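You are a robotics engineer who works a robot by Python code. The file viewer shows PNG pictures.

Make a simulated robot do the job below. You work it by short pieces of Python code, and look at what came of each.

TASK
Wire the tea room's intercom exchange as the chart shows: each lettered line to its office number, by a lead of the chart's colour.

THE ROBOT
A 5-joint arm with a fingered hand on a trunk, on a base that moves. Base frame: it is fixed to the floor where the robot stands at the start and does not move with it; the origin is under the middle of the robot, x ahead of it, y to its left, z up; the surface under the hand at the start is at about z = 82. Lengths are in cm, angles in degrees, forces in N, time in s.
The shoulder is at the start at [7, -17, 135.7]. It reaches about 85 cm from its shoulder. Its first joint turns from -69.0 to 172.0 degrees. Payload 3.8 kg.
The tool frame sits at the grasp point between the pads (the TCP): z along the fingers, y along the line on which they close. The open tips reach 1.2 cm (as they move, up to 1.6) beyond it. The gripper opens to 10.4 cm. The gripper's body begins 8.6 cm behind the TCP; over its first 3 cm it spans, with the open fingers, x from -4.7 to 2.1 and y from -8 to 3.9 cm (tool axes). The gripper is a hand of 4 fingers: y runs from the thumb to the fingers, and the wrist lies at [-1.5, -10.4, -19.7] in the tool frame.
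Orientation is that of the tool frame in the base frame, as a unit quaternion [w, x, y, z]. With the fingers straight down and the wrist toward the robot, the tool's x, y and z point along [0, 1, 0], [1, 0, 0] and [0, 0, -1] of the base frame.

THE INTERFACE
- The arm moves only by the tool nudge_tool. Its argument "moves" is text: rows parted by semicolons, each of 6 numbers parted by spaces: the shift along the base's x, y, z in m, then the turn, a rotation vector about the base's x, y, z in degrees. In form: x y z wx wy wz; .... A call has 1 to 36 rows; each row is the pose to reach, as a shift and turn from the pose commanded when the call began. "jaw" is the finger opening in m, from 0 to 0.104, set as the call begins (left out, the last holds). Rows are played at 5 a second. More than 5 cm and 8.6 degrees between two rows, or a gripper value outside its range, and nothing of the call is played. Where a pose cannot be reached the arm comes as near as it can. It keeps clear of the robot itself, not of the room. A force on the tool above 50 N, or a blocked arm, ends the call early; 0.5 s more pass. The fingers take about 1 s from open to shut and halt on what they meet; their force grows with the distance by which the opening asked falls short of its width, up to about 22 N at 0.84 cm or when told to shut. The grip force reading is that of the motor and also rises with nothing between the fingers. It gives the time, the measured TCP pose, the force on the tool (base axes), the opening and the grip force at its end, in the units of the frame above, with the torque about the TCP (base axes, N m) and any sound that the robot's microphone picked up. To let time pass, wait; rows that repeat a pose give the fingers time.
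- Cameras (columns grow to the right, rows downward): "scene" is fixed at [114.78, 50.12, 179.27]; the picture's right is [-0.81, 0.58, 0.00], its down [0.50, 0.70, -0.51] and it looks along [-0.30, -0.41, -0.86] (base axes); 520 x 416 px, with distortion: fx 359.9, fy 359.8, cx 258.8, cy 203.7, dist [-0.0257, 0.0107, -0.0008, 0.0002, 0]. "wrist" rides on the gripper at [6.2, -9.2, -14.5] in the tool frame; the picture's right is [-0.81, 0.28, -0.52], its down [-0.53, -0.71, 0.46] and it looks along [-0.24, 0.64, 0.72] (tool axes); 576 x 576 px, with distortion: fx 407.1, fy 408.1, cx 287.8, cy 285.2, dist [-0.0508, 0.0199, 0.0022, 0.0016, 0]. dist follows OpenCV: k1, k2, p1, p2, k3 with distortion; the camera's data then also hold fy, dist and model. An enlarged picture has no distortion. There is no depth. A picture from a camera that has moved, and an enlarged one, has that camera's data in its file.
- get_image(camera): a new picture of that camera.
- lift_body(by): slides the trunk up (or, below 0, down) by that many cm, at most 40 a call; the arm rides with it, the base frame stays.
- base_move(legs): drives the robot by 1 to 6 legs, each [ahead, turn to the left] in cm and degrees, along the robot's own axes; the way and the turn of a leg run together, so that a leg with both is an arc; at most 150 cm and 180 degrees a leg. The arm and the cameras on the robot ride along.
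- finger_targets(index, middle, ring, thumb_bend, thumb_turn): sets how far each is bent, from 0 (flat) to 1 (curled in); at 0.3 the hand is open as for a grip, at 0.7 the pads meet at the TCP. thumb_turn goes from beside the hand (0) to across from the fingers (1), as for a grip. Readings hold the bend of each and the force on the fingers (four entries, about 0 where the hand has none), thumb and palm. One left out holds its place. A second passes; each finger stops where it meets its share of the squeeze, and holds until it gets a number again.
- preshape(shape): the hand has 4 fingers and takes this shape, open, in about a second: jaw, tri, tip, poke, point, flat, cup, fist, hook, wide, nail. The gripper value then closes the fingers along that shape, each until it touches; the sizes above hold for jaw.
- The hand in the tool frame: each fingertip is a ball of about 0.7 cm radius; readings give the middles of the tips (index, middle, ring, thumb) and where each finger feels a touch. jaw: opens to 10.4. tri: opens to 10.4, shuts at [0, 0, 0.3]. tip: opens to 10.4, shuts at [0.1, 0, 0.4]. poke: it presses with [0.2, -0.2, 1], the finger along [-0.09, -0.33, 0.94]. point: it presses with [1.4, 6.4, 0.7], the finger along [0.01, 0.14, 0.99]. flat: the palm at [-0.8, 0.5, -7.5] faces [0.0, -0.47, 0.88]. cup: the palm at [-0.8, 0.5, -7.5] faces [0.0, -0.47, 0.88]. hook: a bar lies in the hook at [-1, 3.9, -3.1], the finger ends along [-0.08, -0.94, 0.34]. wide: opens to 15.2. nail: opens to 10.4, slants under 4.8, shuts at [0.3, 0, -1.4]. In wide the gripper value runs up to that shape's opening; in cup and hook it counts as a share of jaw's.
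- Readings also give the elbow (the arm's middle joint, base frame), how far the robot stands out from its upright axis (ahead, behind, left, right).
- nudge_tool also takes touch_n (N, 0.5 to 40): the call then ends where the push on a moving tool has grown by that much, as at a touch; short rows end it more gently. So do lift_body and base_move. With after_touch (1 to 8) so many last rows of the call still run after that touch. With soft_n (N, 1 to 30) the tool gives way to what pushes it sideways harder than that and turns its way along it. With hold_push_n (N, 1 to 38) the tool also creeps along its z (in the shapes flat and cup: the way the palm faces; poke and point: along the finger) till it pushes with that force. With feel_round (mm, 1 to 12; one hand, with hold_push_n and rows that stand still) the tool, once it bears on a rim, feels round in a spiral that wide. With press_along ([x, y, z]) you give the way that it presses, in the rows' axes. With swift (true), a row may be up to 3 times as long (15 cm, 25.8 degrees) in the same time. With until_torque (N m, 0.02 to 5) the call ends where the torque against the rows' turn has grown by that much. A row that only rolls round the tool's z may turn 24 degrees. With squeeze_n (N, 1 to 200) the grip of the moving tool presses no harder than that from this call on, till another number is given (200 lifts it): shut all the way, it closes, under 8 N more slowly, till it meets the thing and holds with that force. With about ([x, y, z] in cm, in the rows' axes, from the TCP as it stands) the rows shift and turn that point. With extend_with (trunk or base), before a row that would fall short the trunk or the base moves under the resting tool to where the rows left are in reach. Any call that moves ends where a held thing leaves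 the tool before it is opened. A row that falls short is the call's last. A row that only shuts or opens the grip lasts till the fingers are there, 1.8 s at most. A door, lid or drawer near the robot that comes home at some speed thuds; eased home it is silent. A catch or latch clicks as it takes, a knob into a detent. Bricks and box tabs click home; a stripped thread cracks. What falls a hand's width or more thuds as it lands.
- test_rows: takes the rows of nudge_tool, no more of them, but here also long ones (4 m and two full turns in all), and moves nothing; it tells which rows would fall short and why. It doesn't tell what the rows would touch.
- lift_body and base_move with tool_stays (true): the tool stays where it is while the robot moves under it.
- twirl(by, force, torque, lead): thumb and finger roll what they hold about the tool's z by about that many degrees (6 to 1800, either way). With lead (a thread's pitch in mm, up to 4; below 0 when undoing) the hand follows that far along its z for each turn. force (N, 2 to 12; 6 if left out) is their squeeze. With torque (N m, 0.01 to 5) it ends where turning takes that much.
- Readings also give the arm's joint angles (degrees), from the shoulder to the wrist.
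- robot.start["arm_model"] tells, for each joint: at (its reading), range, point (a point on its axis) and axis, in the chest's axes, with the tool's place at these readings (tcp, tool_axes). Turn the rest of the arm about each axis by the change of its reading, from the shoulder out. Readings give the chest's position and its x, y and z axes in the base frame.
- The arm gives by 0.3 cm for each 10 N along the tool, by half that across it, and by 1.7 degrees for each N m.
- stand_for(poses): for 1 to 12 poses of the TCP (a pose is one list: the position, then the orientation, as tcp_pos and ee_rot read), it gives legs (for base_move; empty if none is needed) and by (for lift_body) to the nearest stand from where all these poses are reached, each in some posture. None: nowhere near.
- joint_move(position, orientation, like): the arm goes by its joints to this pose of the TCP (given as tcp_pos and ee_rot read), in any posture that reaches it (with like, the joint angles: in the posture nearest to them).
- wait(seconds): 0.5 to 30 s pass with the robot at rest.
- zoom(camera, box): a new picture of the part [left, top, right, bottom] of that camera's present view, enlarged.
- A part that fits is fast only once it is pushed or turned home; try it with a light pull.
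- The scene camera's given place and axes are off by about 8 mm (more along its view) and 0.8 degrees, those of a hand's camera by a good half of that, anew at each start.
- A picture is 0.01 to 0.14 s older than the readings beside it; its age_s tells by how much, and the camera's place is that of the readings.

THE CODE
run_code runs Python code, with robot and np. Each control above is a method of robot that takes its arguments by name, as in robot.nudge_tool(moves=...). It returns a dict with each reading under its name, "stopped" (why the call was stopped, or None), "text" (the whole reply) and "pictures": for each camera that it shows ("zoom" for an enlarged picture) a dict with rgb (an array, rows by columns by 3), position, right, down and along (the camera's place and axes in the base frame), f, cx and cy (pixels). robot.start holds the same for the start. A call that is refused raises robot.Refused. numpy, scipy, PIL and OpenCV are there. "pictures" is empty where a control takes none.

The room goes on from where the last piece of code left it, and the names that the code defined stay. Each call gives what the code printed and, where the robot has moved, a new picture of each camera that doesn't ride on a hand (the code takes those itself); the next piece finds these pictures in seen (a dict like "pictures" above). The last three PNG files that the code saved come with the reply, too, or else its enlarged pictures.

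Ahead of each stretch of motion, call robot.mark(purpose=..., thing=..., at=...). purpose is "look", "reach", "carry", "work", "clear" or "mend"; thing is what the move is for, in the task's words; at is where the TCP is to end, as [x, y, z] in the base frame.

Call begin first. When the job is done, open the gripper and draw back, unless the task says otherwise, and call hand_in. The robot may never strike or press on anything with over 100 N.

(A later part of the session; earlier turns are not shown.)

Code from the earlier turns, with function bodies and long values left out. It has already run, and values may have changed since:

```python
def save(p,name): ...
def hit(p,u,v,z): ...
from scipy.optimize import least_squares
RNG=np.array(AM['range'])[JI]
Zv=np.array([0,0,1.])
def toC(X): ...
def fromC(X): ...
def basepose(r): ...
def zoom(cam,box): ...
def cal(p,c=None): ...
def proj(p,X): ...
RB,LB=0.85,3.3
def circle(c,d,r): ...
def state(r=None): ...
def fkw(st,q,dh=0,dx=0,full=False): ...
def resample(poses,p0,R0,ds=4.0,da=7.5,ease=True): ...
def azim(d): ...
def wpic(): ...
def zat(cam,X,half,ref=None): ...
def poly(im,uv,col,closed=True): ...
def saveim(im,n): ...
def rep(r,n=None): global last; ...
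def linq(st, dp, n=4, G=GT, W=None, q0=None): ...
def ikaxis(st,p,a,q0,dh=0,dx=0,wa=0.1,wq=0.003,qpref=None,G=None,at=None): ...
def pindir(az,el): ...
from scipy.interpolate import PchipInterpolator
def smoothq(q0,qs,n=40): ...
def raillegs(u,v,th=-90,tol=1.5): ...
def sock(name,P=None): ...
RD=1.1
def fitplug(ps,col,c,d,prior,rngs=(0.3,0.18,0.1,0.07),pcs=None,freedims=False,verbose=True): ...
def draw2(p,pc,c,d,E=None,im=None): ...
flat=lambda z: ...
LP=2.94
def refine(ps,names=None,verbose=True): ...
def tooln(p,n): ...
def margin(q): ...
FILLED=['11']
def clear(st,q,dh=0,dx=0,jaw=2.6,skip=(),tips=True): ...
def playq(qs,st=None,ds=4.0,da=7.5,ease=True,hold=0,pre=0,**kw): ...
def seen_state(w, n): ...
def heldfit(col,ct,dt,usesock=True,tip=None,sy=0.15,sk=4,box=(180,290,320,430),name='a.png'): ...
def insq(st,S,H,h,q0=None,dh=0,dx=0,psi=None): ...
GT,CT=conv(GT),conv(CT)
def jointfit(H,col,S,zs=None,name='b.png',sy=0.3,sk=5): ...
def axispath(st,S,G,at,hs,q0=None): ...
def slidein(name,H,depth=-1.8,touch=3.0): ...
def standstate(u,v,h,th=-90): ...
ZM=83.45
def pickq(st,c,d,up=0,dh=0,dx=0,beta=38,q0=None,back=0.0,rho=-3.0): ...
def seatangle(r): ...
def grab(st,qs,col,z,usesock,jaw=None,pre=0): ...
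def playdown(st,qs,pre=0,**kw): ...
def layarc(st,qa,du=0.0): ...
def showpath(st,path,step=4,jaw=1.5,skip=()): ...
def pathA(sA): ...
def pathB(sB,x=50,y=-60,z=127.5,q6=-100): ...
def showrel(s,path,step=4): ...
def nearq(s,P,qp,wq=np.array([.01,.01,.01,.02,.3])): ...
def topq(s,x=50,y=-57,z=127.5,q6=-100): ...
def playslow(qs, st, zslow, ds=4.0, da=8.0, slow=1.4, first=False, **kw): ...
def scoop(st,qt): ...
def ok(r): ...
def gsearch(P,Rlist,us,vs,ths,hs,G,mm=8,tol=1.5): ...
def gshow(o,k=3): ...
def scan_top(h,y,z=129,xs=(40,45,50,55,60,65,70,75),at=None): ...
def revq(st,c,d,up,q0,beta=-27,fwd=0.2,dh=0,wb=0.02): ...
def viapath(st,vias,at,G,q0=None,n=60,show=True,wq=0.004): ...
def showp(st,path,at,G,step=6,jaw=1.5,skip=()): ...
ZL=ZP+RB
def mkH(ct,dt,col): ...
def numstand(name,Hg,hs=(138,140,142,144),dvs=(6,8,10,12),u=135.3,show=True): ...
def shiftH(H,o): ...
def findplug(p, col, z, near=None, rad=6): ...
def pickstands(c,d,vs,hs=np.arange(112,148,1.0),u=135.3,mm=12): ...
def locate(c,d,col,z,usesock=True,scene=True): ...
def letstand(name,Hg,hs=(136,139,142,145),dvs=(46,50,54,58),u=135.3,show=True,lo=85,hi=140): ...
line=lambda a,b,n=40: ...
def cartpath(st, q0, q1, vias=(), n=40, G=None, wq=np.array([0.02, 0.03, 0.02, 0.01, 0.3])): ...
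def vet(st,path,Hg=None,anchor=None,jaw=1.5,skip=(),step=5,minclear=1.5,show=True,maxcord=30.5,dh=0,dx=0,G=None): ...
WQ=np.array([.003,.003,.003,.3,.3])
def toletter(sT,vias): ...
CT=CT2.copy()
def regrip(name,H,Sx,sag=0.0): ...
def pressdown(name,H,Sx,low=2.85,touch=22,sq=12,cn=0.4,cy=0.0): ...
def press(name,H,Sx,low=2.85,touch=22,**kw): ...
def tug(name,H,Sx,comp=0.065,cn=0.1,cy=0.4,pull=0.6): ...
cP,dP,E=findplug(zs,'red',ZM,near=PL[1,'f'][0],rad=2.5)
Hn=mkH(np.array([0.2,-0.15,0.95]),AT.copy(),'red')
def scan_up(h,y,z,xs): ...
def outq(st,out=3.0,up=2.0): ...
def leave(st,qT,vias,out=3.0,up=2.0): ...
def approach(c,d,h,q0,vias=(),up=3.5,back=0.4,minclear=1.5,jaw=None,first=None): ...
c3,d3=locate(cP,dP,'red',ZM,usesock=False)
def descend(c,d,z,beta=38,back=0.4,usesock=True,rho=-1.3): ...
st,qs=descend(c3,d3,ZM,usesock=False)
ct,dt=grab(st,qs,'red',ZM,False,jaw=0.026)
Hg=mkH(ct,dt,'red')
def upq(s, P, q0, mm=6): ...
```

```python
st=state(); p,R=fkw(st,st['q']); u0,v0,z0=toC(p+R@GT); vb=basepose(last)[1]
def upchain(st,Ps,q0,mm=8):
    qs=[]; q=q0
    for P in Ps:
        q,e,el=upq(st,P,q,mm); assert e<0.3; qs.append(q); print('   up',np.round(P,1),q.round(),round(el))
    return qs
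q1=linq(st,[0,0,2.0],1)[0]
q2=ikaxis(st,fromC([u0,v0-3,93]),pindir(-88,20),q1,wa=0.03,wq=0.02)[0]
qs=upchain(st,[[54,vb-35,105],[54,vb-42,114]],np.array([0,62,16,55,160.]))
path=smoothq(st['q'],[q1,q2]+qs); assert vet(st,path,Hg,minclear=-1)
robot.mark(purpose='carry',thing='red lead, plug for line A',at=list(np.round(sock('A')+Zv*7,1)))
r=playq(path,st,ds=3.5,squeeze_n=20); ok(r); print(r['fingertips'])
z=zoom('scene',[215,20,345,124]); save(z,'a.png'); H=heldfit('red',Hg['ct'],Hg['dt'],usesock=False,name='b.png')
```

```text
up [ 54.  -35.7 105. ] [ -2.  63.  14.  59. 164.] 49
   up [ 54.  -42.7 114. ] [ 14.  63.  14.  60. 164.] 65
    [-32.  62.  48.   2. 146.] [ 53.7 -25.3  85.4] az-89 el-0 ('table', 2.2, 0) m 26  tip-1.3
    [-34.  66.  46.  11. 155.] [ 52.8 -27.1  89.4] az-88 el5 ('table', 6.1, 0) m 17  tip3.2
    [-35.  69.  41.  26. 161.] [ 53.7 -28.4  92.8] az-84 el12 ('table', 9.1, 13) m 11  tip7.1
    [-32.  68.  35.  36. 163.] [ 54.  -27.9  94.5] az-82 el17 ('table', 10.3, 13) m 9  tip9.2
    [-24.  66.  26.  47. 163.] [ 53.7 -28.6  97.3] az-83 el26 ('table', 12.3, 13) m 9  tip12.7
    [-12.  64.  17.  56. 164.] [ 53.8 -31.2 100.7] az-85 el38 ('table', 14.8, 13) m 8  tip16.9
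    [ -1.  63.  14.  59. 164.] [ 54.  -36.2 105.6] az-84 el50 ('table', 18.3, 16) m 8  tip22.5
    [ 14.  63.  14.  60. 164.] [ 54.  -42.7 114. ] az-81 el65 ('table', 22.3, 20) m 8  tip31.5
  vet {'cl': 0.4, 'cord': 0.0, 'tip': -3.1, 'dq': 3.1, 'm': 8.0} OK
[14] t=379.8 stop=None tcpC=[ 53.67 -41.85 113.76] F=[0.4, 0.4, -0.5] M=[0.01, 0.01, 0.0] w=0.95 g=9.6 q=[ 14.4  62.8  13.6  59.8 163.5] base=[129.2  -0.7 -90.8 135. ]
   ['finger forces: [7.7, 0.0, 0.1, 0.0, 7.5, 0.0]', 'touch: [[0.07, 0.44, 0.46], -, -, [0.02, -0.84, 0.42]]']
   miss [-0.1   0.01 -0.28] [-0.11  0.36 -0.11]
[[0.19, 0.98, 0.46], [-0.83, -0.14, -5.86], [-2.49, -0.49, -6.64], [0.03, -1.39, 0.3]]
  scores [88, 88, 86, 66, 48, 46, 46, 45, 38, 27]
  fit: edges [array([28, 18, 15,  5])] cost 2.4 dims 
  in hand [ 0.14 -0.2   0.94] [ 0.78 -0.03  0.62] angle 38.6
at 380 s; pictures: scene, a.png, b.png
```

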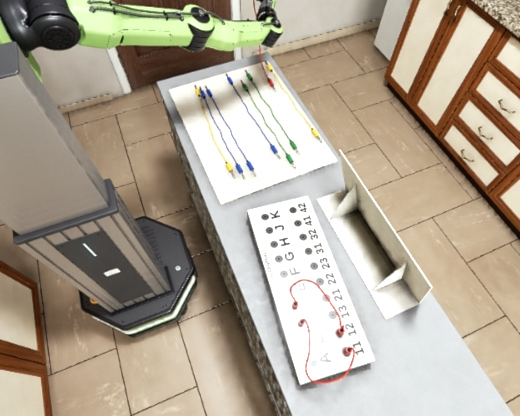

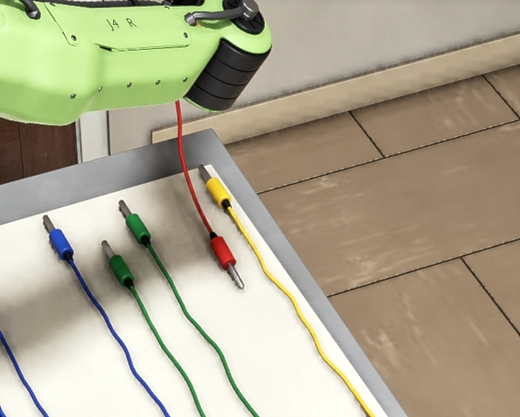

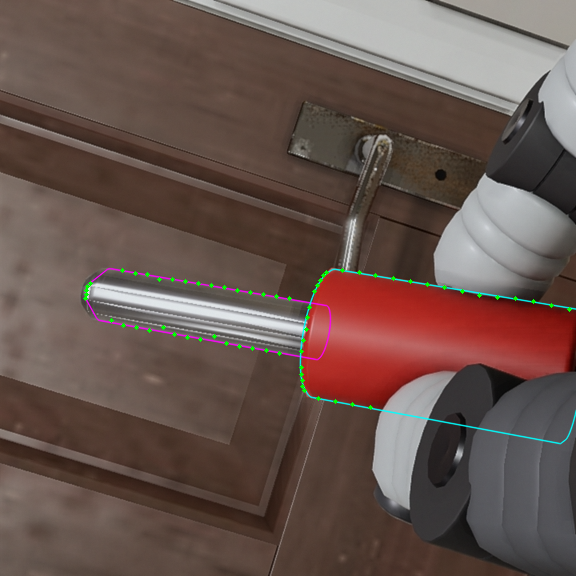

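```python
zc=cal(z); tipN=toC(hit(zc,241,288,ZM)); cN=toC(hit(zc,222,252,ZM)); print(tipN,cN)
st=state(); p,R=fkw(st,st['q']); P=toC(p+R@GT); print(P,'straight pinch-relief',np.linalg.norm(P-(cN+[0,-2.5,0])))
vb2=tipN[1]+56; sB=standstate(129.2,vb2,135); sB['q']=st['q']
def offpath(sB,ulane,utop,ztop=132,xlift=56,xtop=68):
    vb=toC(sB['c'])[1]; ub=toC(sB['c'])[0]; du=utop-ulane
    Ps=[[ulane,vb-xlift+4,120.5],[ulane+0.5,vb-xlift,126.5],[ulane+0.15*du,vb-xlift-0.17*(xtop-xlift),ztop-1.5],[ulane+0.55*du,vb-xlift-0.6*(xtop-xlift),ztop],[utop,vb-xtop,ztop]]
    return smoothq(sB['q'],upchain(sB,Ps,sB['q']))
path=offpath(sB,tipN[0]+0.5,76); vet(sB,path,Hg)
playslow(path,sB,124,slow=2.0,test=True)
```

```text
[ 53.27 -20.58  83.45] [ 52.92 -25.85  83.45]
[ 53.96 -42.71 113.83] straight pinch-relief 33.62174065328351
   up [ 53.8 -16.6 120.5] [ 34.  57.  14.  47. 161.] 78
   up [ 54.3 -20.6 126.5] [ 45.  55.  14.  43. 154.] 84
   up [ 57.1 -22.6 130.5] [ 49.  54.  17.  46. 153.] 90
   up [ 66.  -27.8 132. ] [ 39.  51.  39.  36. 158.] 90
   up [ 76.  -32.6 132. ] [ 37.  44.  54.  26. 155.] 90
    [ 24.  60.  14.  53. 163.] [ 53.9 -12.  116.2] az-93 el71 ('chart', 12.7, 22) m 9  tip33.9
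    [ 33.  58.  14.  48. 162.] [ 53.8 -16.  119.8] az-110 el77 ('chart', 17.5, 22) m 10  tip37.6
    [ 42.  56.  14.  44. 156.] [ 53.8 -19.3 124.5] az-116 el82 ('chart', 22.2, 22) m 12  tip42.3
    [ 49.  53.  18.  45. 153.] [ 57.6 -23.  130.9] az55 el89 ('chart', 26.7, 23) m 16  tip48.7
    [ 45.  52.  27.  42. 155.] [ 61.2 -25.2 132. ] az60 el88 ('chart', 27.7, 24) m 17  tip49.8
    [ 40.  51.  37.  37. 158.] [ 65.  -27.3 131.8] az100 el90 ('chart', 27.6, 24) m 14  tip49.7
    [ 38.  48.  45.  32. 158.] [ 69.9 -29.8 132.2] az38 el90 ('chart', 28.1, 25) m 14  tip50.0
    [ 37.  44.  54.  26. 155.] [ 76.  -32.6 132. ] az88 el90 ('panel', 27.1, 25) m 17  tip49.8
  vet {'cl': 8.7, 'cord': 0.0, 'tip': 31.8, 'dq': 2.0, 'm': 8.5} OK
21 every row is in reach
at 380 s; pictures: scene
```

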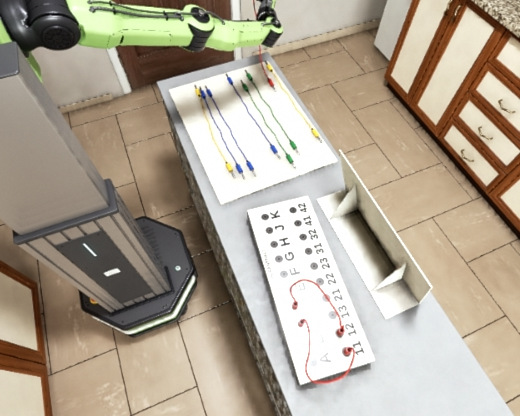

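```python
S=sock('A')
path=offpath(sB,tipN[0]+0.5,76,xtop=73)
sC=standstate(129.5,116,135); sC['q']=path[-1]
def laypath(sC,name,Hg,psi,land=9,via=None):
    S=sock(name); Sc=toC(S); p,R=fkw(sC,sC['q']); P0=toC(p+R@GT)
    qs=upchain(sC,[P0+[0,0.2*land,-4.5],P0+[0.5,land,-14]],sC['q'])
    qa,ep,ea=insq(sC,S,Hg,2.2,psi=psi); qh=insq(sC,S,Hg,5.5,q0=qa)[0]; assert ea<1
    P1=P0+[0.5,land,-14]; via=via or [(0.45,[P1[0]+0.3*(Sc[0]-P1[0]),P1[1]+0.62*(Sc[1]-P1[1]),107])]
    return smoothq(sC['q'],qs+cartpath(sC,qs[-1],qh,via,n=8,wq=WQ)+[qa],60)
pl=laypath(sC,'A',Hg,124); vet(sC,pl,Hg,step=4)
p0,R0=fkw(sC,sC['q']); print(len(resample([fkw(sC,q) for q in pl],p0,R0,4,8.3)))
```

```text
up [ 53.8 -16.6 120.5] [ 34.  57.  14.  47. 161.] 78
   up [ 54.3 -20.6 126.5] [ 45.  55.  14.  43. 154.] 84
   up [ 57.1 -23.5 130.5] [ 52.  52.  14.  45. 150.] 90
   up [ 66.  -30.8 132. ] [ 47.  46.  33.  34. 150.] 90
   up [ 76.  -37.6 132. ] [ 49.  36.  39.  27. 142.] 90
   up [ 76.3  44.8 127.5] [ 45.  37.  36.  35. 144.] 90
   up [ 76.8  52.  118. ] [ 33.  39.  31.  53. 152.] 90
    [ 40.  37.  33.  44. 148.] [ 76.8  47.8 123.5] az96 el89 ('chart', 14.0, 20) m 24  tip41.3
    [ 31.  40.  32.  52. 151.] [ 76.4  52.9 116.2] az-57 el87 ('11', 8.2, 20) m 21  tip34.1
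    [ 21.  45.  44.  46. 140.] [ 76.6  54.7 115. ] az-27 el71 ('chart', 9.8, 18) m 32  tip32.6
    [ 12.  51.  55.  39. 128.] [ 77.4  56.3 113.9] az-25 el52 ('chart', 10.4, 18) m 44  tip30.7
    [  3.  57.  64.  33. 117.] [ 77.7  58.1 112.1] az-24 el33 ('chart', 11.3, 18) m 55  tip27.8
    [ -5.  65.  72.  26. 106.] [ 78.1  59.8 110.4] az-23 el13 ('chart', 13.0, 18) m 61  tip24.5
    [-13.  73.  80.  19.  94.] [ 78.5  61.3 108.7] az-19 el-7 ('chart', 15.1, 18) m 53  tip21.1
    [-22.  82.  86.  12.  83.] [ 78.9  62.6 107.1] az-14 el-28 ('12', 14.9, 6) m 44  tip18.0
    [-29.  90.  92.   5.  70.] [ 79.5  63.8 105.3] az-4 el-48 ('12', 13.3, 6) m 37  tip14.8
    [-36.  97.  98.  -3.  57.] [ 80.2  65.  103.4] az15 el-66 ('12', 11.8, 6) m 30  tip12.2
    [-34.  91. 103. -11.  42.] [ 81.   66.  102.1] az16 el-74 ('12', 10.9, 6) m 32  tip10.6
    [-31.  80. 107. -19.  29.] [ 81.7  67.3 100.4] az6 el-79 ('11', 9.5, 6) m 35  tip8.8
    [-27.  69. 110. -27.  16.] [82.7 68.  99. ] az-10 el-83 ('11', 8.7, 6) m 34  tip7.4
    [-22.  59. 113. -36.   2.] [83.3 68.7 97.9] az-20 el-89 ('11', 8.3, 6) m 31  tip6.2
    [-20.  50. 108. -32. -10.] [84.1 68.8 93.9] az-104 el-90 ('panel', 6.0, 6) m 36  tip2.2
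  vet {'cl': 6.0, 'cord': 0.0, 'tip': 2.2, 'dq': 4.9, 'm': 20.0} BAD
30
at 380 s; pictures: none, as the robot has not moved
```

```python
def cartpath(st,q0,q1,vias=(),n=40,G=None,wq=None,f6=None):
    G=GT if G is None else G; wq=WQ if wq is None else wq; P=lambda q:(lambda p,R:toC(p+R@G))(*fkw(st,q))
    A_=[0]+[a for a,_ in vias]+[1]; X=[P(q0)]+[np.array(x,float) for _,x in vias]+[P(q1)]
    f=PchipInterpolator(A_,np.array(X)) if len(A_)>2 else (lambda a:X[0]+(X[1]-X[0])*a); out=[]; q=q0
    for a in np.linspace(0,1,n+1)[1:]:
        qp=q0+(q1-q0)*a
        if f6: qp[3]=q0[3]+(q1[3]-q0[3])*f6(a)
        q,ep,ea=ikaxis(st,fromC(f(a)),-Zv,q,wa=0,wq=wq,qpref=qp,G=G); out.append(q)
    out[-1]=q1; return out
def laypath(sC,name,Hg,psi,land=9,via=None,k=2.4,show=False):
    S=sock(name); Sc=toC(S); p,R=fkw(sC,sC['q']); P0=toC(p+R@GT); qs=[]; q=sC['q']
    for dP,el in (([0,0.2*land,-4.5],88),([0.5,land,-14],62)):
        q,ep,ea=ikaxis(sC,fromC(P0+dP),pindir(-70,el),q,wa=0.03,wq=0.004,at=Hg['dt']); qs.append(q)
    qa,ep,ea=insq(sC,S,Hg,2.2,psi=psi); qh=insq(sC,S,Hg,5.5,q0=qa)[0]; assert ea<1
    P1=P0+[0.5,land,-14]; via=via or [(0.45,[P1[0]+0.3*(Sc[0]-P1[0]),P1[1]+0.55*(Sc[1]-P1[1]),107])]
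    return smoothq(sC['q'],qs+cartpath(sC,qs[-1],qh,via,n=8,f6=lambda a:1-(1-a)**k)+[qa],60)
pl=laypath(sC,'A',Hg,124); vet(sC,pl,Hg,step=4)
p0,R0=fkw(sC,sC['q']); print(len(resample([fkw(sC,q) for q in pl],p0,R0,4,8.3)))
```

```text
[ 37.  40.  43.  30. 146.] [ 75.4  46.6 123.1] az-80 el83 ('chart', 14.1, 18) m 26  tip40.9
    [ 26.  44.  54.  22. 149.] [ 75.2  49.2 119.8] az-75 el75 ('chart', 12.5, 18) m 23  tip37.5
    [ 17.  49.  66.  13. 151.] [ 76.4  51.2 118.7] az-70 el67 ('chart', 13.4, 18) m 21  tip36.2
    [  9.  55.  75.   5. 148.] [ 77.  53. 117.] az-62 el57 ('chart', 13.4, 16) m 24  tip34.2
    [  3.  60.  81.  -2. 135.] [ 77.2  54.5 115.2] az-51 el40 ('chart', 13.8, 16) m 37  tip31.4
    [ -4.  66.  87.  -8. 123.] [ 77.5  56.2 113.3] az-46 el22 ('chart', 14.8, 16) m 49  tip28.2
    [ -9.  71.  93. -15. 111.] [ 77.9  57.9 111.2] az-43 el4 ('chart', 16.0, 13) m 51  tip24.7
    [-13.  74.  98. -21.  97.] [ 78.3  59.7 109.2] az-40 el-13 ('chart', 16.7, 13) m 46  tip21.2
    [-16.  74. 102. -27.  82.] [ 79.   61.4 106.9] az-38 el-28 ('C', 14.6, 6) m 42  tip17.7
    [-17.  72. 105. -31.  66.] [ 79.6  63.  105. ] az-36 el-42 ('C', 13.1, 6) m 39  tip14.9
    [-18.  69. 108. -34.  50.] [ 80.5  64.6 103. ] az-34 el-54 ('12', 11.4, 6) m 36  tip12.1
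    [-19.  65. 110. -36.  34.] [ 81.5  66.  101. ] az-31 el-65 ('11', 10.1, 6) m 34  tip9.7
    [-20.  61. 112. -37.  18.] [82.5 67.4 99.3] az-27 el-76 ('11', 8.9, 6) m 32  tip7.7
    [-21.  57. 113. -38.   1.] [83.7 68.5 97.7] az-26 el-88 ('11', 8.4, 6) m 31  tip6.1
    [-20.  50. 108. -32. -10.] [84.1 68.8 93.9] az-104 el-90 ('panel', 6.0, 6) m 36  tip2.2
  vet {'cl': 6.0, 'cord': 0.0, 'tip': 2.2, 'dq': 4.4, 'm': 21.2} OK
28
at 380 s; pictures: none, as the robot has not moved
```

```python
def snap_(box): return zoom('scene',box)['rgb']
r=robot.base_move(legs=[[round(basepose(last)[1]-vb2,1),0]]); rep(r); ok(r)
st=state(); path=offpath(st,tipN[0]+0.5,76,xtop=73); r=playslow(path,st,124,slow=2.0); ok(r); print(r['fingertips'])
im1=snap_([140,0,340,160])
r=robot.base_move(legs=raillegs(129.5,116)); rep(r); ok(r); print(r['fingertips'])
im2=snap_([200,130,400,290]); im3=snap_([200,130,400,290])
st=state(); pl=laypath(st,'A',Hg,124); r=playslow(pl,st,124,slow=2.2,da=8.3); ok(r); print(r['fingertips'])
saveim(np.hstack([im1,im2,im3]),'c.png')
def heldnow(col,Hg,**kw):
    ft=last['fingertips']; ct=Hg['ct'].copy(); gy=(ft[0][1]+ft[3][1])/2; ct[1]=(ct[1]+gy)/2
    H=heldfit(col,ct,Hg['dt'],sy=0.08,**kw); H['col']=col; return H
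H=heldnow('red',Hg); print('tip - socket',toC(H['tip']-S),toC(H['d']))
save(wpic(),'b.png')
```

```text
[None] t=382.6 stop=None tcpC=[ 54.48  -7.33 113.75] F=[-0.5, 0.6, -0.5] M=[0.04, -0.02, -0.01] w=1.01 g=8.7 q=[ 14.3  62.8  13.6  59.8 163.5] base=[129.5  34.8 -90.2 135. ]
   ['finger forces: [7.9, 0.0, 0.0, 0.0, 7.8, 0.1]', 'touch: [[0.08, 0.46, 0.34], -, -, [0.12, -0.93, 0.36]]']
   up [ 53.8 -17.2 120.5] [ 35.  57.  14.  47. 161.] 77
   up [ 54.3 -21.2 126.5] [ 46.  55.  14.  43. 153.] 84
   up [ 57.1 -24.1 130.5] [ 52.  52.  14.  45. 149.] 90
   up [ 66.  -31.4 132. ] [ 48.  46.  32.  34. 149.] 90
   up [ 76.  -38.2 132. ] [ 49.  36.  39.  27. 141.] 90
[22] t=387.6 stop=None tcpC=[ 75.64 -37.44 131.76] F=[-0.4, 0.1, -0.5] M=[0.01, -0.04, -0.01] w=1.02 g=8.6 q=[ 49.1  36.3  39.3  27.1 141.6] base=[129.4  34.6 -90.2 134.9]
   ['finger forces: [7.9, 0.1, 0.0, 0.0, 7.8, 0.0]', 'touch: [[0.08, 0.58, 0.37], -, -, [0.04, -0.9, 0.41]]']
[[0.19, 0.98, 0.46], [-0.83, -0.14, -5.86], [-2.49, -0.49, -6.64], [0.06, -1.42, 0.35]]
[None] t=392.6 stop=None tcpC=[ 76.72  42.7  131.81] F=[-0.6, -0.3, -0.5] M=[0.02, 0.01, 0.0] w=0.94 g=8.9 q=[ 49.2  36.3  39.3  27.  141.5] base=[128.7 116.3 -88.7 135. ]
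   ['finger forces: [7.8, 0.0, 0.0, 0.0, 7.7, 0.0]', 'touch: [[0.12, 0.63, 0.53], -, -, [0.03, -0.95, 0.44]]']
[[0.19, 0.98, 0.46], [-0.83, -0.14, -5.86], [-2.49, -0.49, -6.64], [0.06, -1.42, 0.35]]
[30] t=399.6 stop=None tcpC=[84.55 69.3  94.07] F=[0.3, 0.1, 0.0] M=[-0.01, 0.0, 0.02] w=1.21 g=9.2 q=[-24.   54.5 107.2 -25.8  -6.7] base=[128.6 116.1 -88.7 134.8]
   ['finger forces: [6.8, 0.0, 0.1, 0.1, 7.0, 0.0]', 'touch: [[-0.03, 0.6, 0.57], -, -, [0.04, -0.78, 0.32]]']
[[0.05, 1.03, 0.36], [-0.83, -0.14, -5.86], [-2.48, -0.38, -6.65], [0.15, -1.39, 0.26]]
  sockets ['13', '22', 'A'] noise [-0.05  0.01 -0.03 -0.   -0.04  0.1 ] max res 0.008
  scores [79, 79, 79, 79, 78, 42, 40, 34, 33, 20]
  fit: edges [array([22, 15, 15,  5])] cost 2.3 dims 
  in hand [ 0.05 -0.17  0.99] [ 0.78 -0.    0.63] angle 39.0
tip - socket [-0.12 -0.34  2.04] [-0.02 -0.02 -1.  ]
at 400 s; pictures: scene, c.png, a.png, b.png
```

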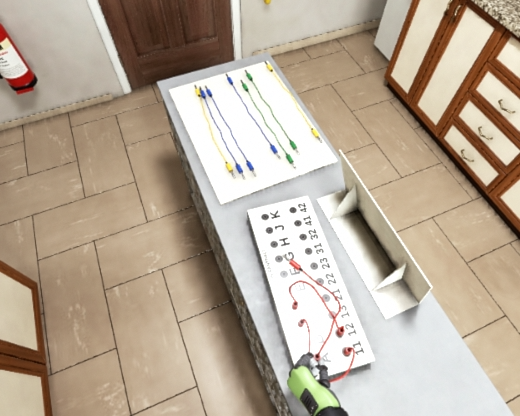

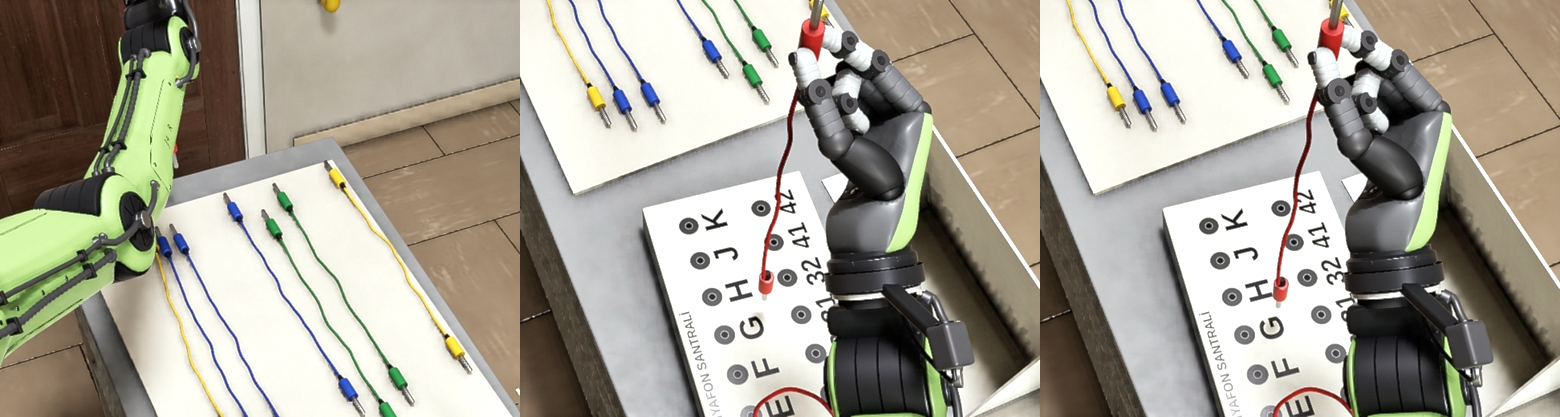

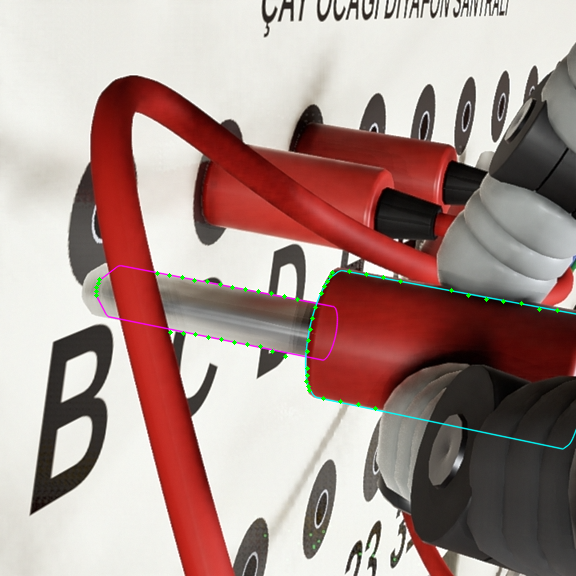

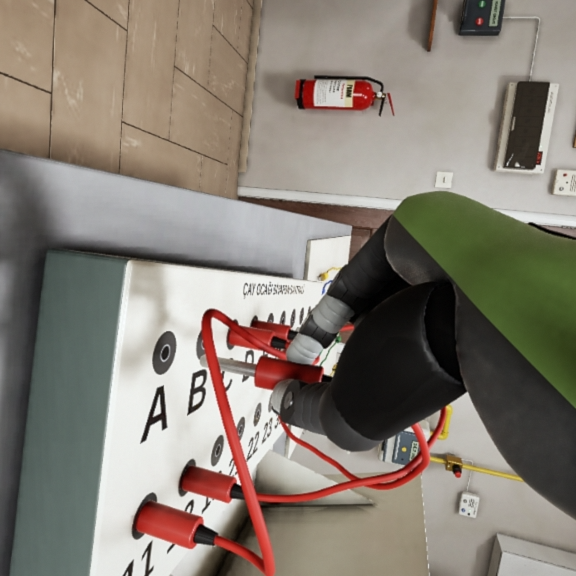

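```python
H=heldnow('red',Hg,tip=(82,289)); print('tip - socket',toC(H['tip']-S),toC(H['d']))
H2=jointfit(H,'red',S,sy=0.12); H2['col']='red'; print('tip - socket',toC(H2['tip']-S),toC(H2['d']),H2['ct'],H2['dt'])
zs=zat('scene',S+Zv*3,30); im=draw2(zs,cal(zs),H2['c'],H2['d']); poly(im,proj(cal(zs),circle(S,Zv,RD)),(0,255,0)); saveim(im,'c.png')
```

```text
sockets ['13', '22', 'A'] noise [-0.05  0.01 -0.03 -0.   -0.04  0.1 ] max res 0.009
  scores [78, 78, 78, 78, 78, 41, 40, 36, 31, 30]
  fit: edges [array([21, 15, 15,  5])] cost 2.2 dims 
  in hand [ 0.07 -0.18  0.99] [ 0.82 -0.05  0.57] angle 34.6
tip - socket [0.02 0.04 2.04] [ 0.01  0.07 -1.  ]
    -0.35 73 57 [0.07 0.16 2.09] [ 0.01  0.05 -1.  ] [ 0.12 -0.26  0.81]
    0 73 60 [0.06 0.15 2.09] [ 0.01  0.05 -1.  ] [ 0.12 -0.26  0.81]
    0.35 79 3 [-0.07 -0.18  1.93] [ 0.02  0.09 -1.  ] [-0.03  0.01  1.32]
tip - socket [0.06 0.15 2.09] [ 0.01  0.05 -1.  ] [ 0.12 -0.26  0.81] [ 0.81 -0.04  0.58]
at 400 s; pictures: a.png, b.png, c.png
```

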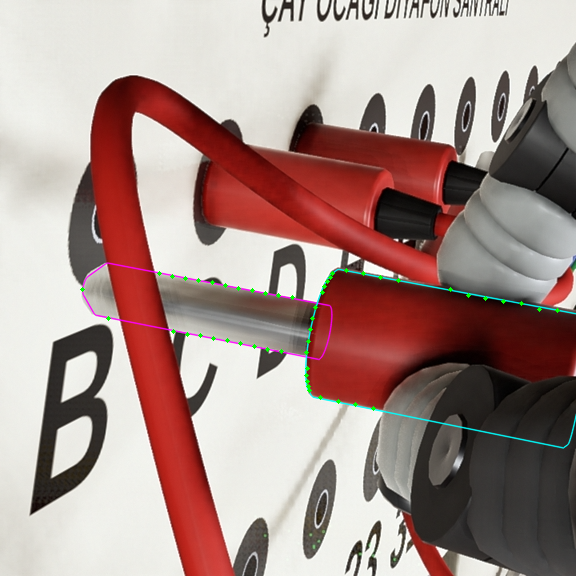

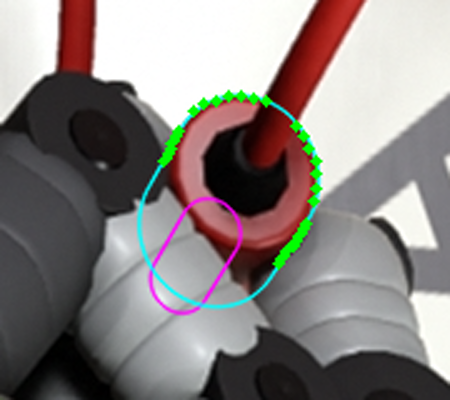

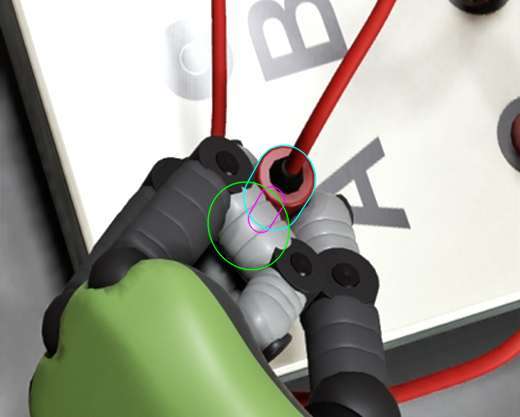

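```python
def blend(H,dt0,k=0.3):
    t,R=tooln(H['w'],H['n']); dt=H['dt']*(1-k)+dt0*k; dt/=np.linalg.norm(dt); H2=dict(H); d=R@dt
    H2.update(dt=dt,d=d,tip=H['c']+d*(LB/2+LP),Gt=H['ct']+dt*(LB/2+LP)); return H2
H2=blend(H2,Hg['dt']); print(toC(H2['tip']-S))
robot.mark(purpose='work',thing='red plug into line A',at=list(np.round(S+Zv*3.5,1)))
Sx=slidein('A',H2,depth=-1.55,touch=5.0)
```

```text
[0.05 0.08 2.09]
  path [-26.  55. 102. -14.  -9.] [-23.  48. 100. -16. -15.] err 0.0 margin 40
[13] t=403.0 stop=stopped in row 13: the force on the tool changed by as much as was asked; the commanded pose now lies on the row's line, as far along as the tool got tcpC=[84.6  69.4  90.79] F=[1.2, 0.7, 0.2] M=[0.04, 0.0, -0.01] w=0.87 g=16.6 q=[-22.9  48.7  99.9 -16.  -13.8] base=[128.6 116.1 -88.7 134.8]
   ['finger forces: [13.4, 0.1, 0.0, 0.0, 14.3, 0.1]', 'touch: [[-0.04, 0.51, 0.51], -, -, [-0.15, -0.82, 0.42]]', "stopped in row 13: the force on the tool changed by as much as was asked; the commanded pose now lies on the row's line, as far along as the tool got"]
[[0.18, 0.84, 0.45], [-0.83, -0.14, -5.86], [-2.48, -0.38, -6.65], [0.05, -1.32, 0.25]]
  sockets ['13', '21'] noise [ 0.03 -0.01 -0.03 -0.02 -0.    0.01] max res 0.006
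  gap 1.86 pinch - socket [0.55 0.04 3.52]
at 403 s; pictures: scene, a.png
```

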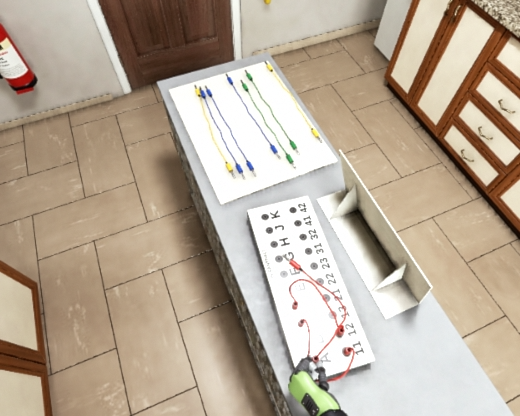

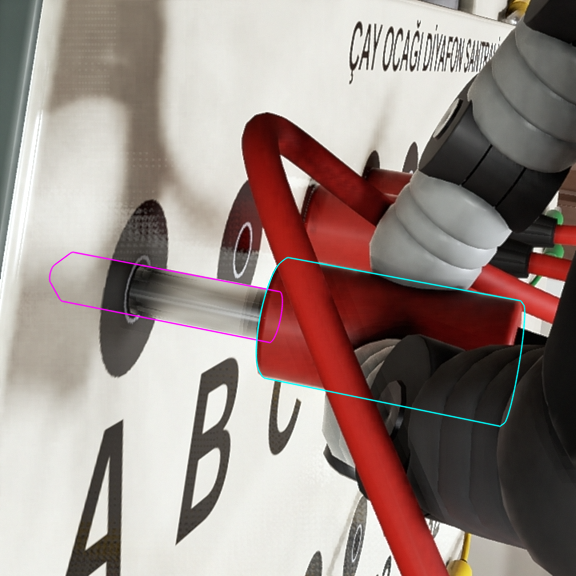

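```python
Sx=regrip('A',H2,Sx,sag=-0.1)
o_=toC(tooln(Sx['w'],Sx['n'])[0]+tooln(Sx['w'],Sx['n'])[1]@CT-S); assert np.hypot(*o_[:2])<0.6 and 1.5<Sx['gap']<2.2
Sx=press('A',H2,Sx,low=2.1,touch=23,cn=0.12,cy=0.35)
```

```text
path [-24.  52. 101. -15. -11.] [-26.  56. 102. -13.  -8.] err 0.0 margin 40
[5] t=405.1 stop=None tcpC=[83.96 69.31 92.78] F=[0.2, 0.3, 0.4] M=[0.01, 0.0, -0.02] w=1.86 g=0.1 q=[-26.1  55.7 101.5 -13.   -8.2] base=[128.6 116.1 -88.7 134.8]
   ['finger forces: [0.0, 0.0, 0.0, 0.0, 0.0, 0.0]']
   miss [-0.22 -0.05 -0.14] [ 0.01  0.03 -0.31]
  sockets ['21', '22'] noise [-0.03  0.02  0.   -0.02  0.01 -0.04] max res 0.006
  gap 1.86 pinch - socket [-0.02  0.06  5.57]
  path [-26.  56. 102. -13.  -8.] [-26.  56. 102. -13.  -8.] err 0.0 margin 40
[5] t=406.6 stop=None tcpC=[83.97 69.2  92.98] F=[-0.1, 0.4, 1.2] M=[0.03, -0.01, 0.04] w=0.14 g=6.8 q=[-25.8  55.7 101.6 -13.2  -8.3] base=[128.6 116.1 -88.7 134.8]
   ['mean force: [0.16, -0.38, 0.44]', 'finger forces: [5.4, 0.0, 0.0, 0.0, 5.2, 0.0]', 'touch: [[0.31, 0.3, 0.32], -, -, [0.25, -0.28, 0.17]]']
   miss [-0.15 -0.11  0.12] [-0.16  0.06  0.16]
[[0.09, 0.8, 0.44], [-0.91, -0.31, -5.14], [-2.47, -0.66, -6.06], [0.0, -0.97, 0.3]]
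[15] t=409.1 stop=stopped in row 9: the force on the tool changed by as much as was asked; the commanded pose now lies on the row's line, as far along as the tool got tcpC=[84.08 68.85 92.11] F=[-1.5, -0.9, 4.4] M=[-0.09, -0.07, 0.05] w=0.02 g=11.9 q=[-23.8  52.1 100.  -13.3 -11.3] base=[128.6 116.3 -88.7 134.8]
   ['finger forces: [9.6, 0.0, 0.0, 0.0, 4.7, 0.0]', 'touch: [[0.61, 0.31, 0.39], -, -, [-0.06, -0.28, -0.09]]', "stopped in row 9: the force on the tool changed by as much as was asked; the commanded pose now lies on the row's line, as far along as the tool got"]
   miss [ 0.11 -0.79  2.79] [-1.01  0.26  2.41]
[[0.45, 0.38, 0.29], [-0.83, -0.2, -5.88], [-2.48, -0.48, -6.55], [-0.55, -0.42, 0.05]]
  sockets ['21', '22'] noise [ 0.01 -0.03 -0.01 -0.   -0.01 -0.04] max res 0.011
  gap 1.26 pinch - socket [ 0.09 -0.39  4.88]
  force back,y -1.7 -0.1 offset back,y -0.23 0.34
at 409 s; pictures: scene, a.png
```

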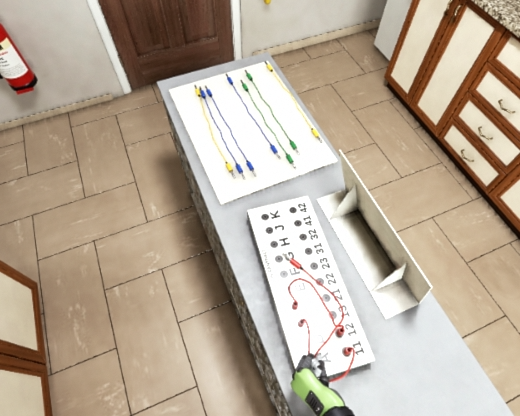

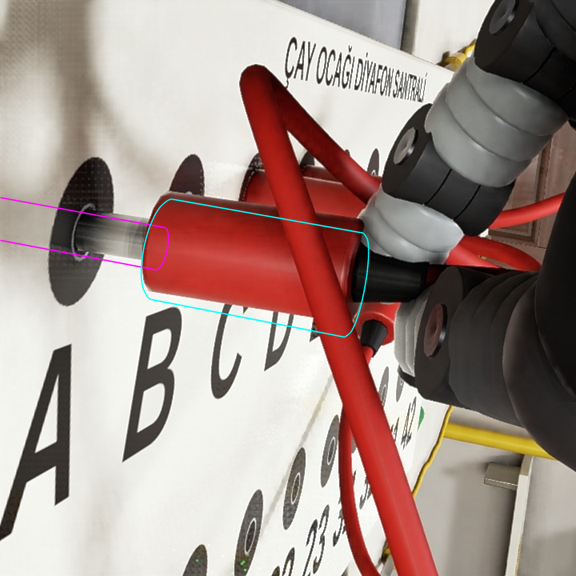

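```python
def press(name,H,Sx,low=2.85,touch=22,sq=5,**kw):
    st=seen_state(Sx['w'],Sx['n']); S=sock(name); p,R=fkw(st,st['q']); at=R.T@(-Zv); h0=Sx['gap']+LB+0.75
    q0=axispath(st,S,CT,at,[h0]); r=playq(q0,st,ds=2,da=8,ease=False,hold=5,jaw=0.0,squeeze_n=sq); print(r['fingertips'])
    assert min(r['finger forces'][0],r['finger forces'][4])>1.0
    w=wpic(); return pressdown(name,H,dict(w=w,n=refine([w],verbose=False)),low,touch,sq=sq,**kw)
Sx=regrip('A',H2,Sx,sag=-0.1)
Sx=press('A',H2,Sx,low=2.2,touch=24,cn=0.15,cy=0.35)
```

```text
path [-25.  54. 100. -10. -10.] [-26.  55. 100. -10. -10.] err 0.0 margin 40
[3] t=411.8 stop=None tcpC=[83.84 69.34 92.23] F=[0.8, 0.4, 0.5] M=[0.05, 0.0, -0.03] w=1.94 g=0.1 q=[-25.6  54.4  99.5  -9.9 -10. ] base=[128.5 116.2 -88.7 134.8]
   ['finger forces: [0.1, 0.1, 0.0, 0.0, 0.0, 0.0]']
   miss [-0.22  0.08 -0.25] [ 0.05 -0.16  0.05]
  sockets ['21', '22'] noise [-0.07  0.04  0.   -0.02  0.02 -0.06] max res 0.007
  gap 1.26 pinch - socket [-0.05  0.02  4.99]
  path [-26.  54. 100. -10. -10.] [-26.  54. 100. -10. -10.] err 0.0 margin 40
[6] t=413.4 stop=None tcpC=[84.01 69.25 92.36] F=[-0.4, 0.5, 1.7] M=[-0.03, -0.01, -0.05] w=0.0 g=4.1 q=[-25.5  54.3  99.6  -9.9 -10. ] base=[128.6 116.2 -88.7 134.9]
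   ['mean force: [0.22, -0.23, 0.45]', 'finger forces: [4.7, 0.1, 0.0, 0.1, 4.8, 0.0]', 'touch: [[0.34, 0.25, 0.31], -, -, [0.21, -0.31, 0.17]]']
   miss [-0.11 -0.07  0.16] [0.01 0.09 0.12]
[[0.11, 0.75, 0.59], [-0.79, -0.41, -5.33], [-2.56, -0.68, -6.24], [0.02, -0.88, 0.28]]
[12] t=416.2 stop=None tcpC=[84.13 69.14 90.45] F=[-3.5, -0.9, 23.4] M=[-0.17, -0.05, 0.02] w=0.0 g=5.0 q=[-22.8  48.6  96.5  -9.9 -14.6] base=[128.8 116.4 -88.7 135. ]
   ['finger forces: [18.7, 0.0, 0.1, 0.0, 6.7, 0.0]', 'touch: [[0.26, 0.65, 0.58], -, -, [-0.18, -0.27, 0.13]]', 'heard: snap']
   miss [ 0.16 -0.53  1.03] [-0.86  0.31  0.39]
[[0.11, 0.89, 0.51], [-0.77, -0.3, -5.62], [-2.53, -0.5, -6.45], [-0.41, -0.74, 0.32]]
  sockets ['21', '22'] noise [-0.11  0.07  0.01  0.    0.01 -0.06] max res 0.003
  gap -0.1 pinch - socket [ 0.12 -0.15  3.2 ]
  force back,y -3.4 -1.2 offset back,y -0.04 0.19
at 416 s; pictures: scene, a.png
```

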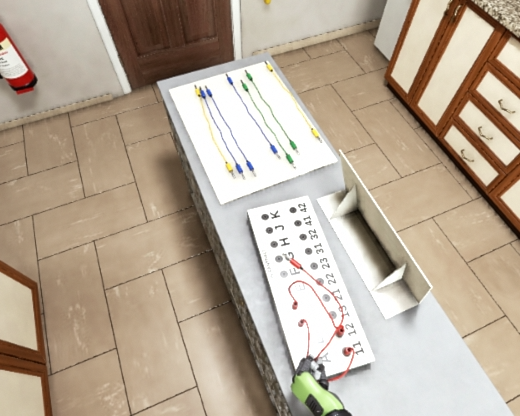

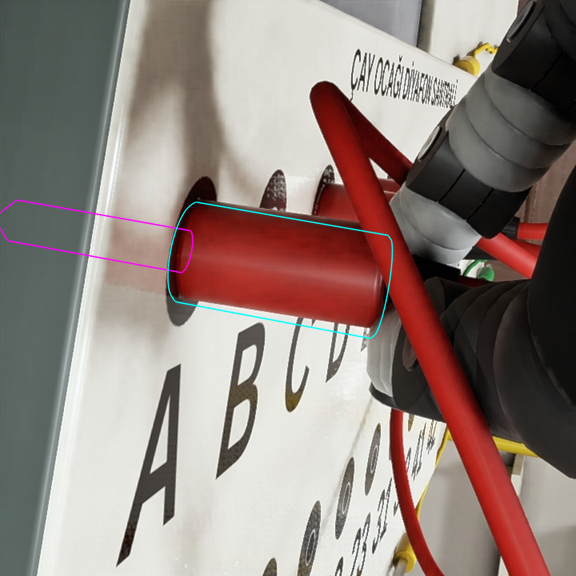

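```python
St=tug('A',H2,Sx,comp=0.045,cn=0.15,cy=0.35); FILLED.append('A')
zs=zoom('scene',[268,240,328,288]); cY,dY,E=findplug(zs,'red',ZL,near=fromC([78,45,ZL]),rad=3); saveim(draw2(zs,cal(zs),cY,dY,E[0]),'a.png')
z=zoom('scene',[250,245,390,357]); save(z,'c.png')
for u in (129,135): print(u); pickstands(cY,dY,np.arange(56,124,4.0),u=u)
```

```text
[7] t=417.7 stop=None tcpC=[83.81 69.31 91.08] F=[-1.1, -3.5, 0.2] M=[0.0, 0.01, 0.02] w=0.0 g=5.2 q=[-24.5  51.8  98.4 -10.6 -11.7] base=[128.5 116.  -88.6 135. ]
   ['mean force: [-1.54, -3.36, -0.23]', 'finger forces: [4.6, 0.1, 0.0, 0.1, 3.1, 0.0]', 'touch: [[0.27, 0.5, 0.23], -, -, [0.29, -0.12, 0.04]]']
   miss [-0.49  0.37 -1.36] [ 0.87 -0.41 -0.53]
  sockets ['21', '22'] noise [-0.04  0.04 -0.03 -0.   -0.   -0.04] max res 0.004
  gap -0.14 pinch - socket [-0.19 -0.03  3.89]
  found [77.33 45.74 87.67] az 116.8 [104, 89, 86, 65, 54, 32]
129
135
at 418 s; pictures: scene, b.png, a.png, c.png
```

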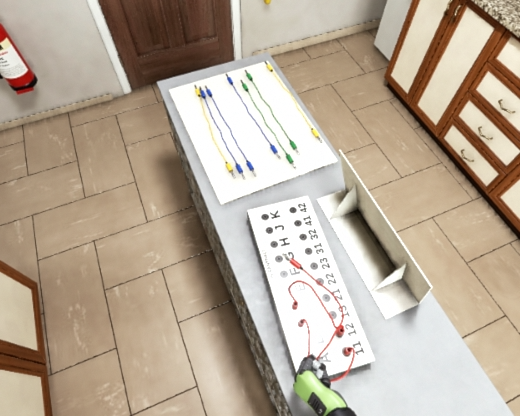

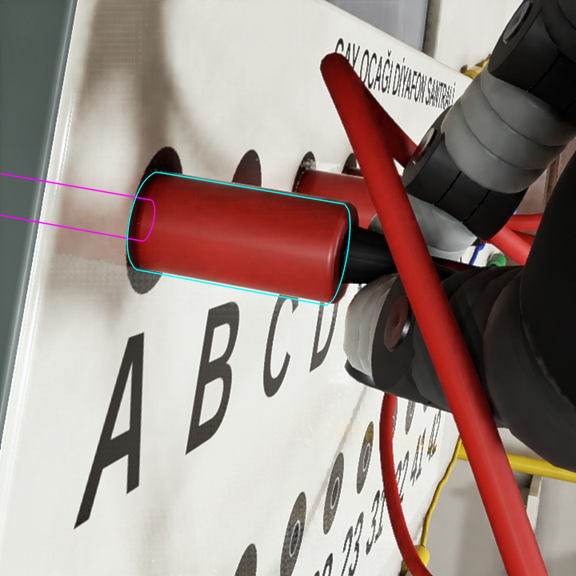

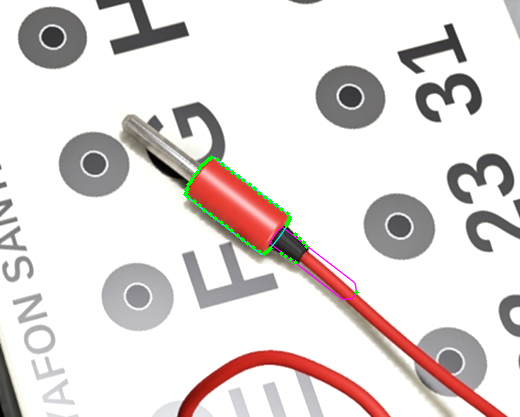

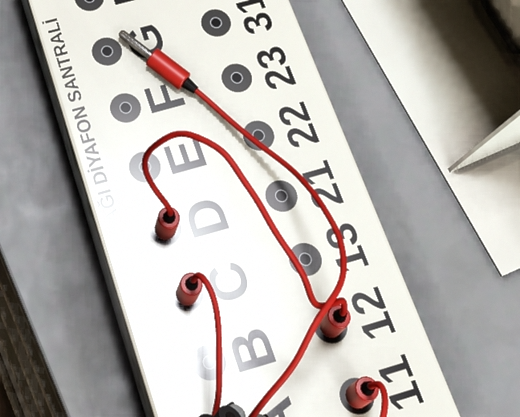

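```python
cY,dY,E=fitplug([zs],'red',cY,-dY,flat(ZL),rngs=(0.3,0.2,0.12)); print(toC(cY),azim(toC(dY)))
for u in (129,133): print(u); pickstands(cY,dY,np.arange(56,104,3.0),u=u)
o=numstand('13',Hn,hs=(138,141,144),dvs=(4,8,12),u=133)
```

```text
fit: edges [array([28, 28, 31,  5])] cost 7.1 dims 
[77.33 45.74 87.66] -63.010757052792606
129
   v80 h147 (147-147) m41 q[-25.  42.  68.  -2. 109.]
   v83 h143 (141-146) m39 q[-27.  47.  77. -10. 114.]
   v86 h135 (134-137) m32 q[-34.  62.  91. -21. 130.]
   v89 h129 (129-130) m25 q[-40.  78.  98. -26. 147.]
133
   v77 h147 (147-147) m40 q[-26.  45.  60.   7. 112.]
   v80 h144 (143-145) m39 q[-27.  49.  67.  -0. 116.]
   v83 h139 (138-140) m35 q[-31.  57.  77.  -8. 124.]
   v86 h134 (133-134) m32 q[-34.  66.  85. -14. 134.]
   v89 h129 (129-129) m25 q[-39.  78.  90. -18. 147.]
   (138, np.float64(65.3), np.float64(30.0), 2, np.float64(3.3), ('D', 2.4, 10))
   (138, np.float64(69.3), np.float64(30.0), 2, np.float64(0.3), ('D', 2.4, 10))
   (138, np.float64(73.3), np.float64(26.0), 13, np.float64(0.0), ('D', 2.5, 10))
   (141, np.float64(65.3), np.float64(22.0), 8, np.float64(0.0), ('D', 2.5, 10))
   (141, np.float64(69.3), np.float64(18.0), 17, np.float64(0.0), ('D', 2.7, 10))
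   (141, np.float64(73.3), np.float64(10.0), 13, np.float64(0.0), ('panel', 3.0, 1))
   (144, np.float64(65.3), np.float64(14.0), 19, np.float64(0.0), ('D', 3.0, 10))
   (144, np.float64(69.3), np.float64(8.0), 18, np.float64(0.0), ('panel', 3.0, 1))
   (144, np.float64(73.3), np.float64(-2.0), 13, np.float64(0.0), ('panel', 3.0, 1))
at 418 s; pictures: none, as the robot has not moved
```

```python
def letgo(out=1.8,up=3.0):
    st=state(); q1=outq(st,out,up); r=playq([q1],st,ds=2.0,ease=False,pre=2,jaw=0.026); return r
robot.mark(purpose='clear',thing='red plug in line A',at=list(np.round(state()['p']+Zv*11,1)))
letgo(); r=robot.lift_body(by=round(143-basepose(last)[3],1)); rep(r)
robot.mark(purpose='reach',thing='red lead, plug for office 13',at=list(np.round(cY+Zv*0.7,1)))
r=robot.base_move(legs=[[round(basepose(last)[1]-82.5,1),0]]); rep(r)
st=state()
for h in (139,141,143,145,147):
    s=dict(st); s['c']=st['c']+Zv*(h-st['c'][2]); q,ep,er=pickq(s,cY,dY,0,q0=np.array([-27,47,77,-10,114.]),back=0.4,rho=-1.3); print(h,q.round(),er.round(1),round(margin(q)),clear(s,q,tips=False))
qP,ep,er=pickq(st,cY,dY,3.5,q0=np.array([-27,47,77,-10,114.]),back=0.4,rho=-1.3)
path=cartpath(st,st['q'],qP,[(0.6,[79,41,99])]); vet(st,path,jaw=2.6)
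z=zoom('scene',[250,245,390,385]); save(z,'c.png')
```

```text
[4] t=420.0 stop=None tcpC=[85.19 70.62 94.43] F=[0.8, -0.3, -1.1] M=[0.04, 0.01, 0.04] w=2.7 g=0.1 q=[-32.   64.5 106.1 -12.2  -5. ] base=[128.7 116.2 -88.7 135. ]
   ['finger forces: [0.0, 0.0, 0.0, 0.1, 0.0, 0.0]']
   miss [0.17 0.01 0.15] [-0.12  0.15  0.11]
[None] t=421.5 stop=None tcpC=[ 85.27  70.7  102.24] F=[0.3, 1.1, 0.6] M=[0.0, -0.01, 0.01] w=2.81 g=0.1 q=[-32.   64.2 106.1 -12.3  -5.2] base=[128.6 116.  -88.7 143. ]
   ['finger forces: [0.0, 0.0, 0.0, 0.1, 0.0, 0.0]']
[None] t=424.1 stop=None tcpC=[ 86.25  37.41 102.3 ] F=[0.5, -1.1, -0.2] M=[0.01, -0.01, 0.01] w=2.81 g=0.1 q=[-32.   64.2 106.2 -12.3  -5.2] base=[129.3  82.9 -88.6 142.9]
   ['finger forces: [0.0, 0.0, 0.1, 0.0, 0.0, 0.1]']
139 [-37.  59.  83.  -9. 128.] [ 3.8  3.5 -1. ] 29 ('panel', 0.8, 13)
141 [-33.  54.  79.  -8. 122.] [ 2.4  2.7 -0.5] 33 ('panel', 0.8, 13)
143 [-29.  50.  75.  -6. 117.] [ 1.5  1.9 -0.3] 37 ('panel', 0.8, 13)
145 [-25.  46.  70.  -4. 113.] [ 0.8  1.1 -0.1] 41 ('panel', 0.8, 13)
147 [-22.  42.  64.  -2. 109.] [ 0.3  0.4 -0. ] 44 ('panel', 0.8, 13)
    [-34.  70. 104. -12.  11.] [ 83.9  37.3 101.9] az31 el-82 ('panel', 13.9, 6) m 32 
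    [-36.  74. 102. -11.  28.] [ 82.3  38.1 101.4] az19 el-73 ('panel', 13.3, 6) m 30 
    [-38.  77. 100. -11.  44.] [ 80.9  39.  100.7] az9 el-63 ('panel', 12.5, 6) m 28 
    [-39.  78.  97. -11.  61.] [79.7 40.1 99.8] az-1 el-52 ('panel', 11.6, 6) m 27 
    [-41.  78.  95. -10.  77.] [78.8 41.2 98.8] az-11 el-41 ('panel', 10.6, 6) m 25 
    [-40.  73.  91. -10.  94.] [78.1 42.6 96.9] az-25 el-28 ('panel', 8.8, 6) m 26 
    [-38.  66.  87.  -9. 110.] [77.5 44.3 94.3] az-42 el-13 ('panel', 6.4, 6) m 28 
    [-36.  58.  82.  -9. 126.] [77.1 46.1 91.2] az-60 el-1 ('panel', 3.4, 0) m 30 
  vet {'cl': 3.4, 'cord': 0.0, 'tip': 99.0, 'dq': 3.3, 'm': 25.2} OK
at 424 s; pictures: scene, c.png
```

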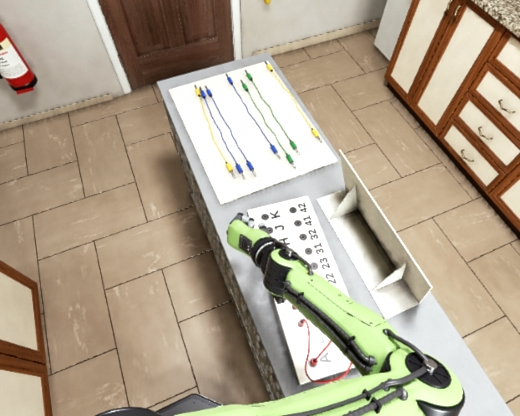

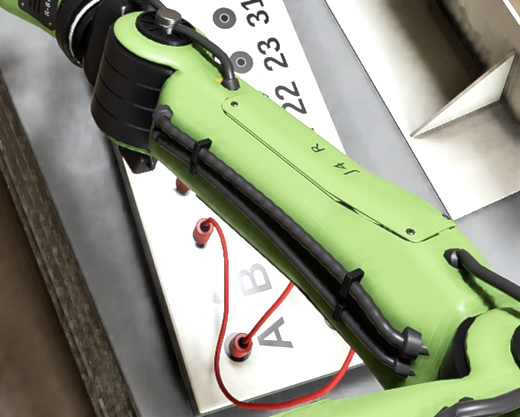

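```python
r=playq(path,st)
c3,d3=locate(cY,dY,'red',ZL); save(wpic(),'b.png')
```

```text
[20] t=428.5 stop=None tcpC=[77.07 46.28 92.02] F=[0.4, 1.0, 0.5] M=[-0.01, -0.01, 0.0] w=2.81 g=0.0 q=[-35.9  58.3  82.5  -9.2 126.6] base=[129.5  82.9 -88.6 142.9]
   ['finger forces: [0.0, 0.0, 0.0, 0.0, 0.0, 0.1]']
   miss [ 0.05 -0.1   0.08] [0.03 0.01 0.25]
  scores [87, 87, 86, 56, 52, 52, 50, 34, 33]
  fit: edges [array([28, 15, 15,  5])] cost 1.7 dims 
  moved by [0.   0.01 0.  ] -0.2 now [77.34 45.75 87.67] -63.2
at 428 s; pictures: scene, a.png, b.png
```

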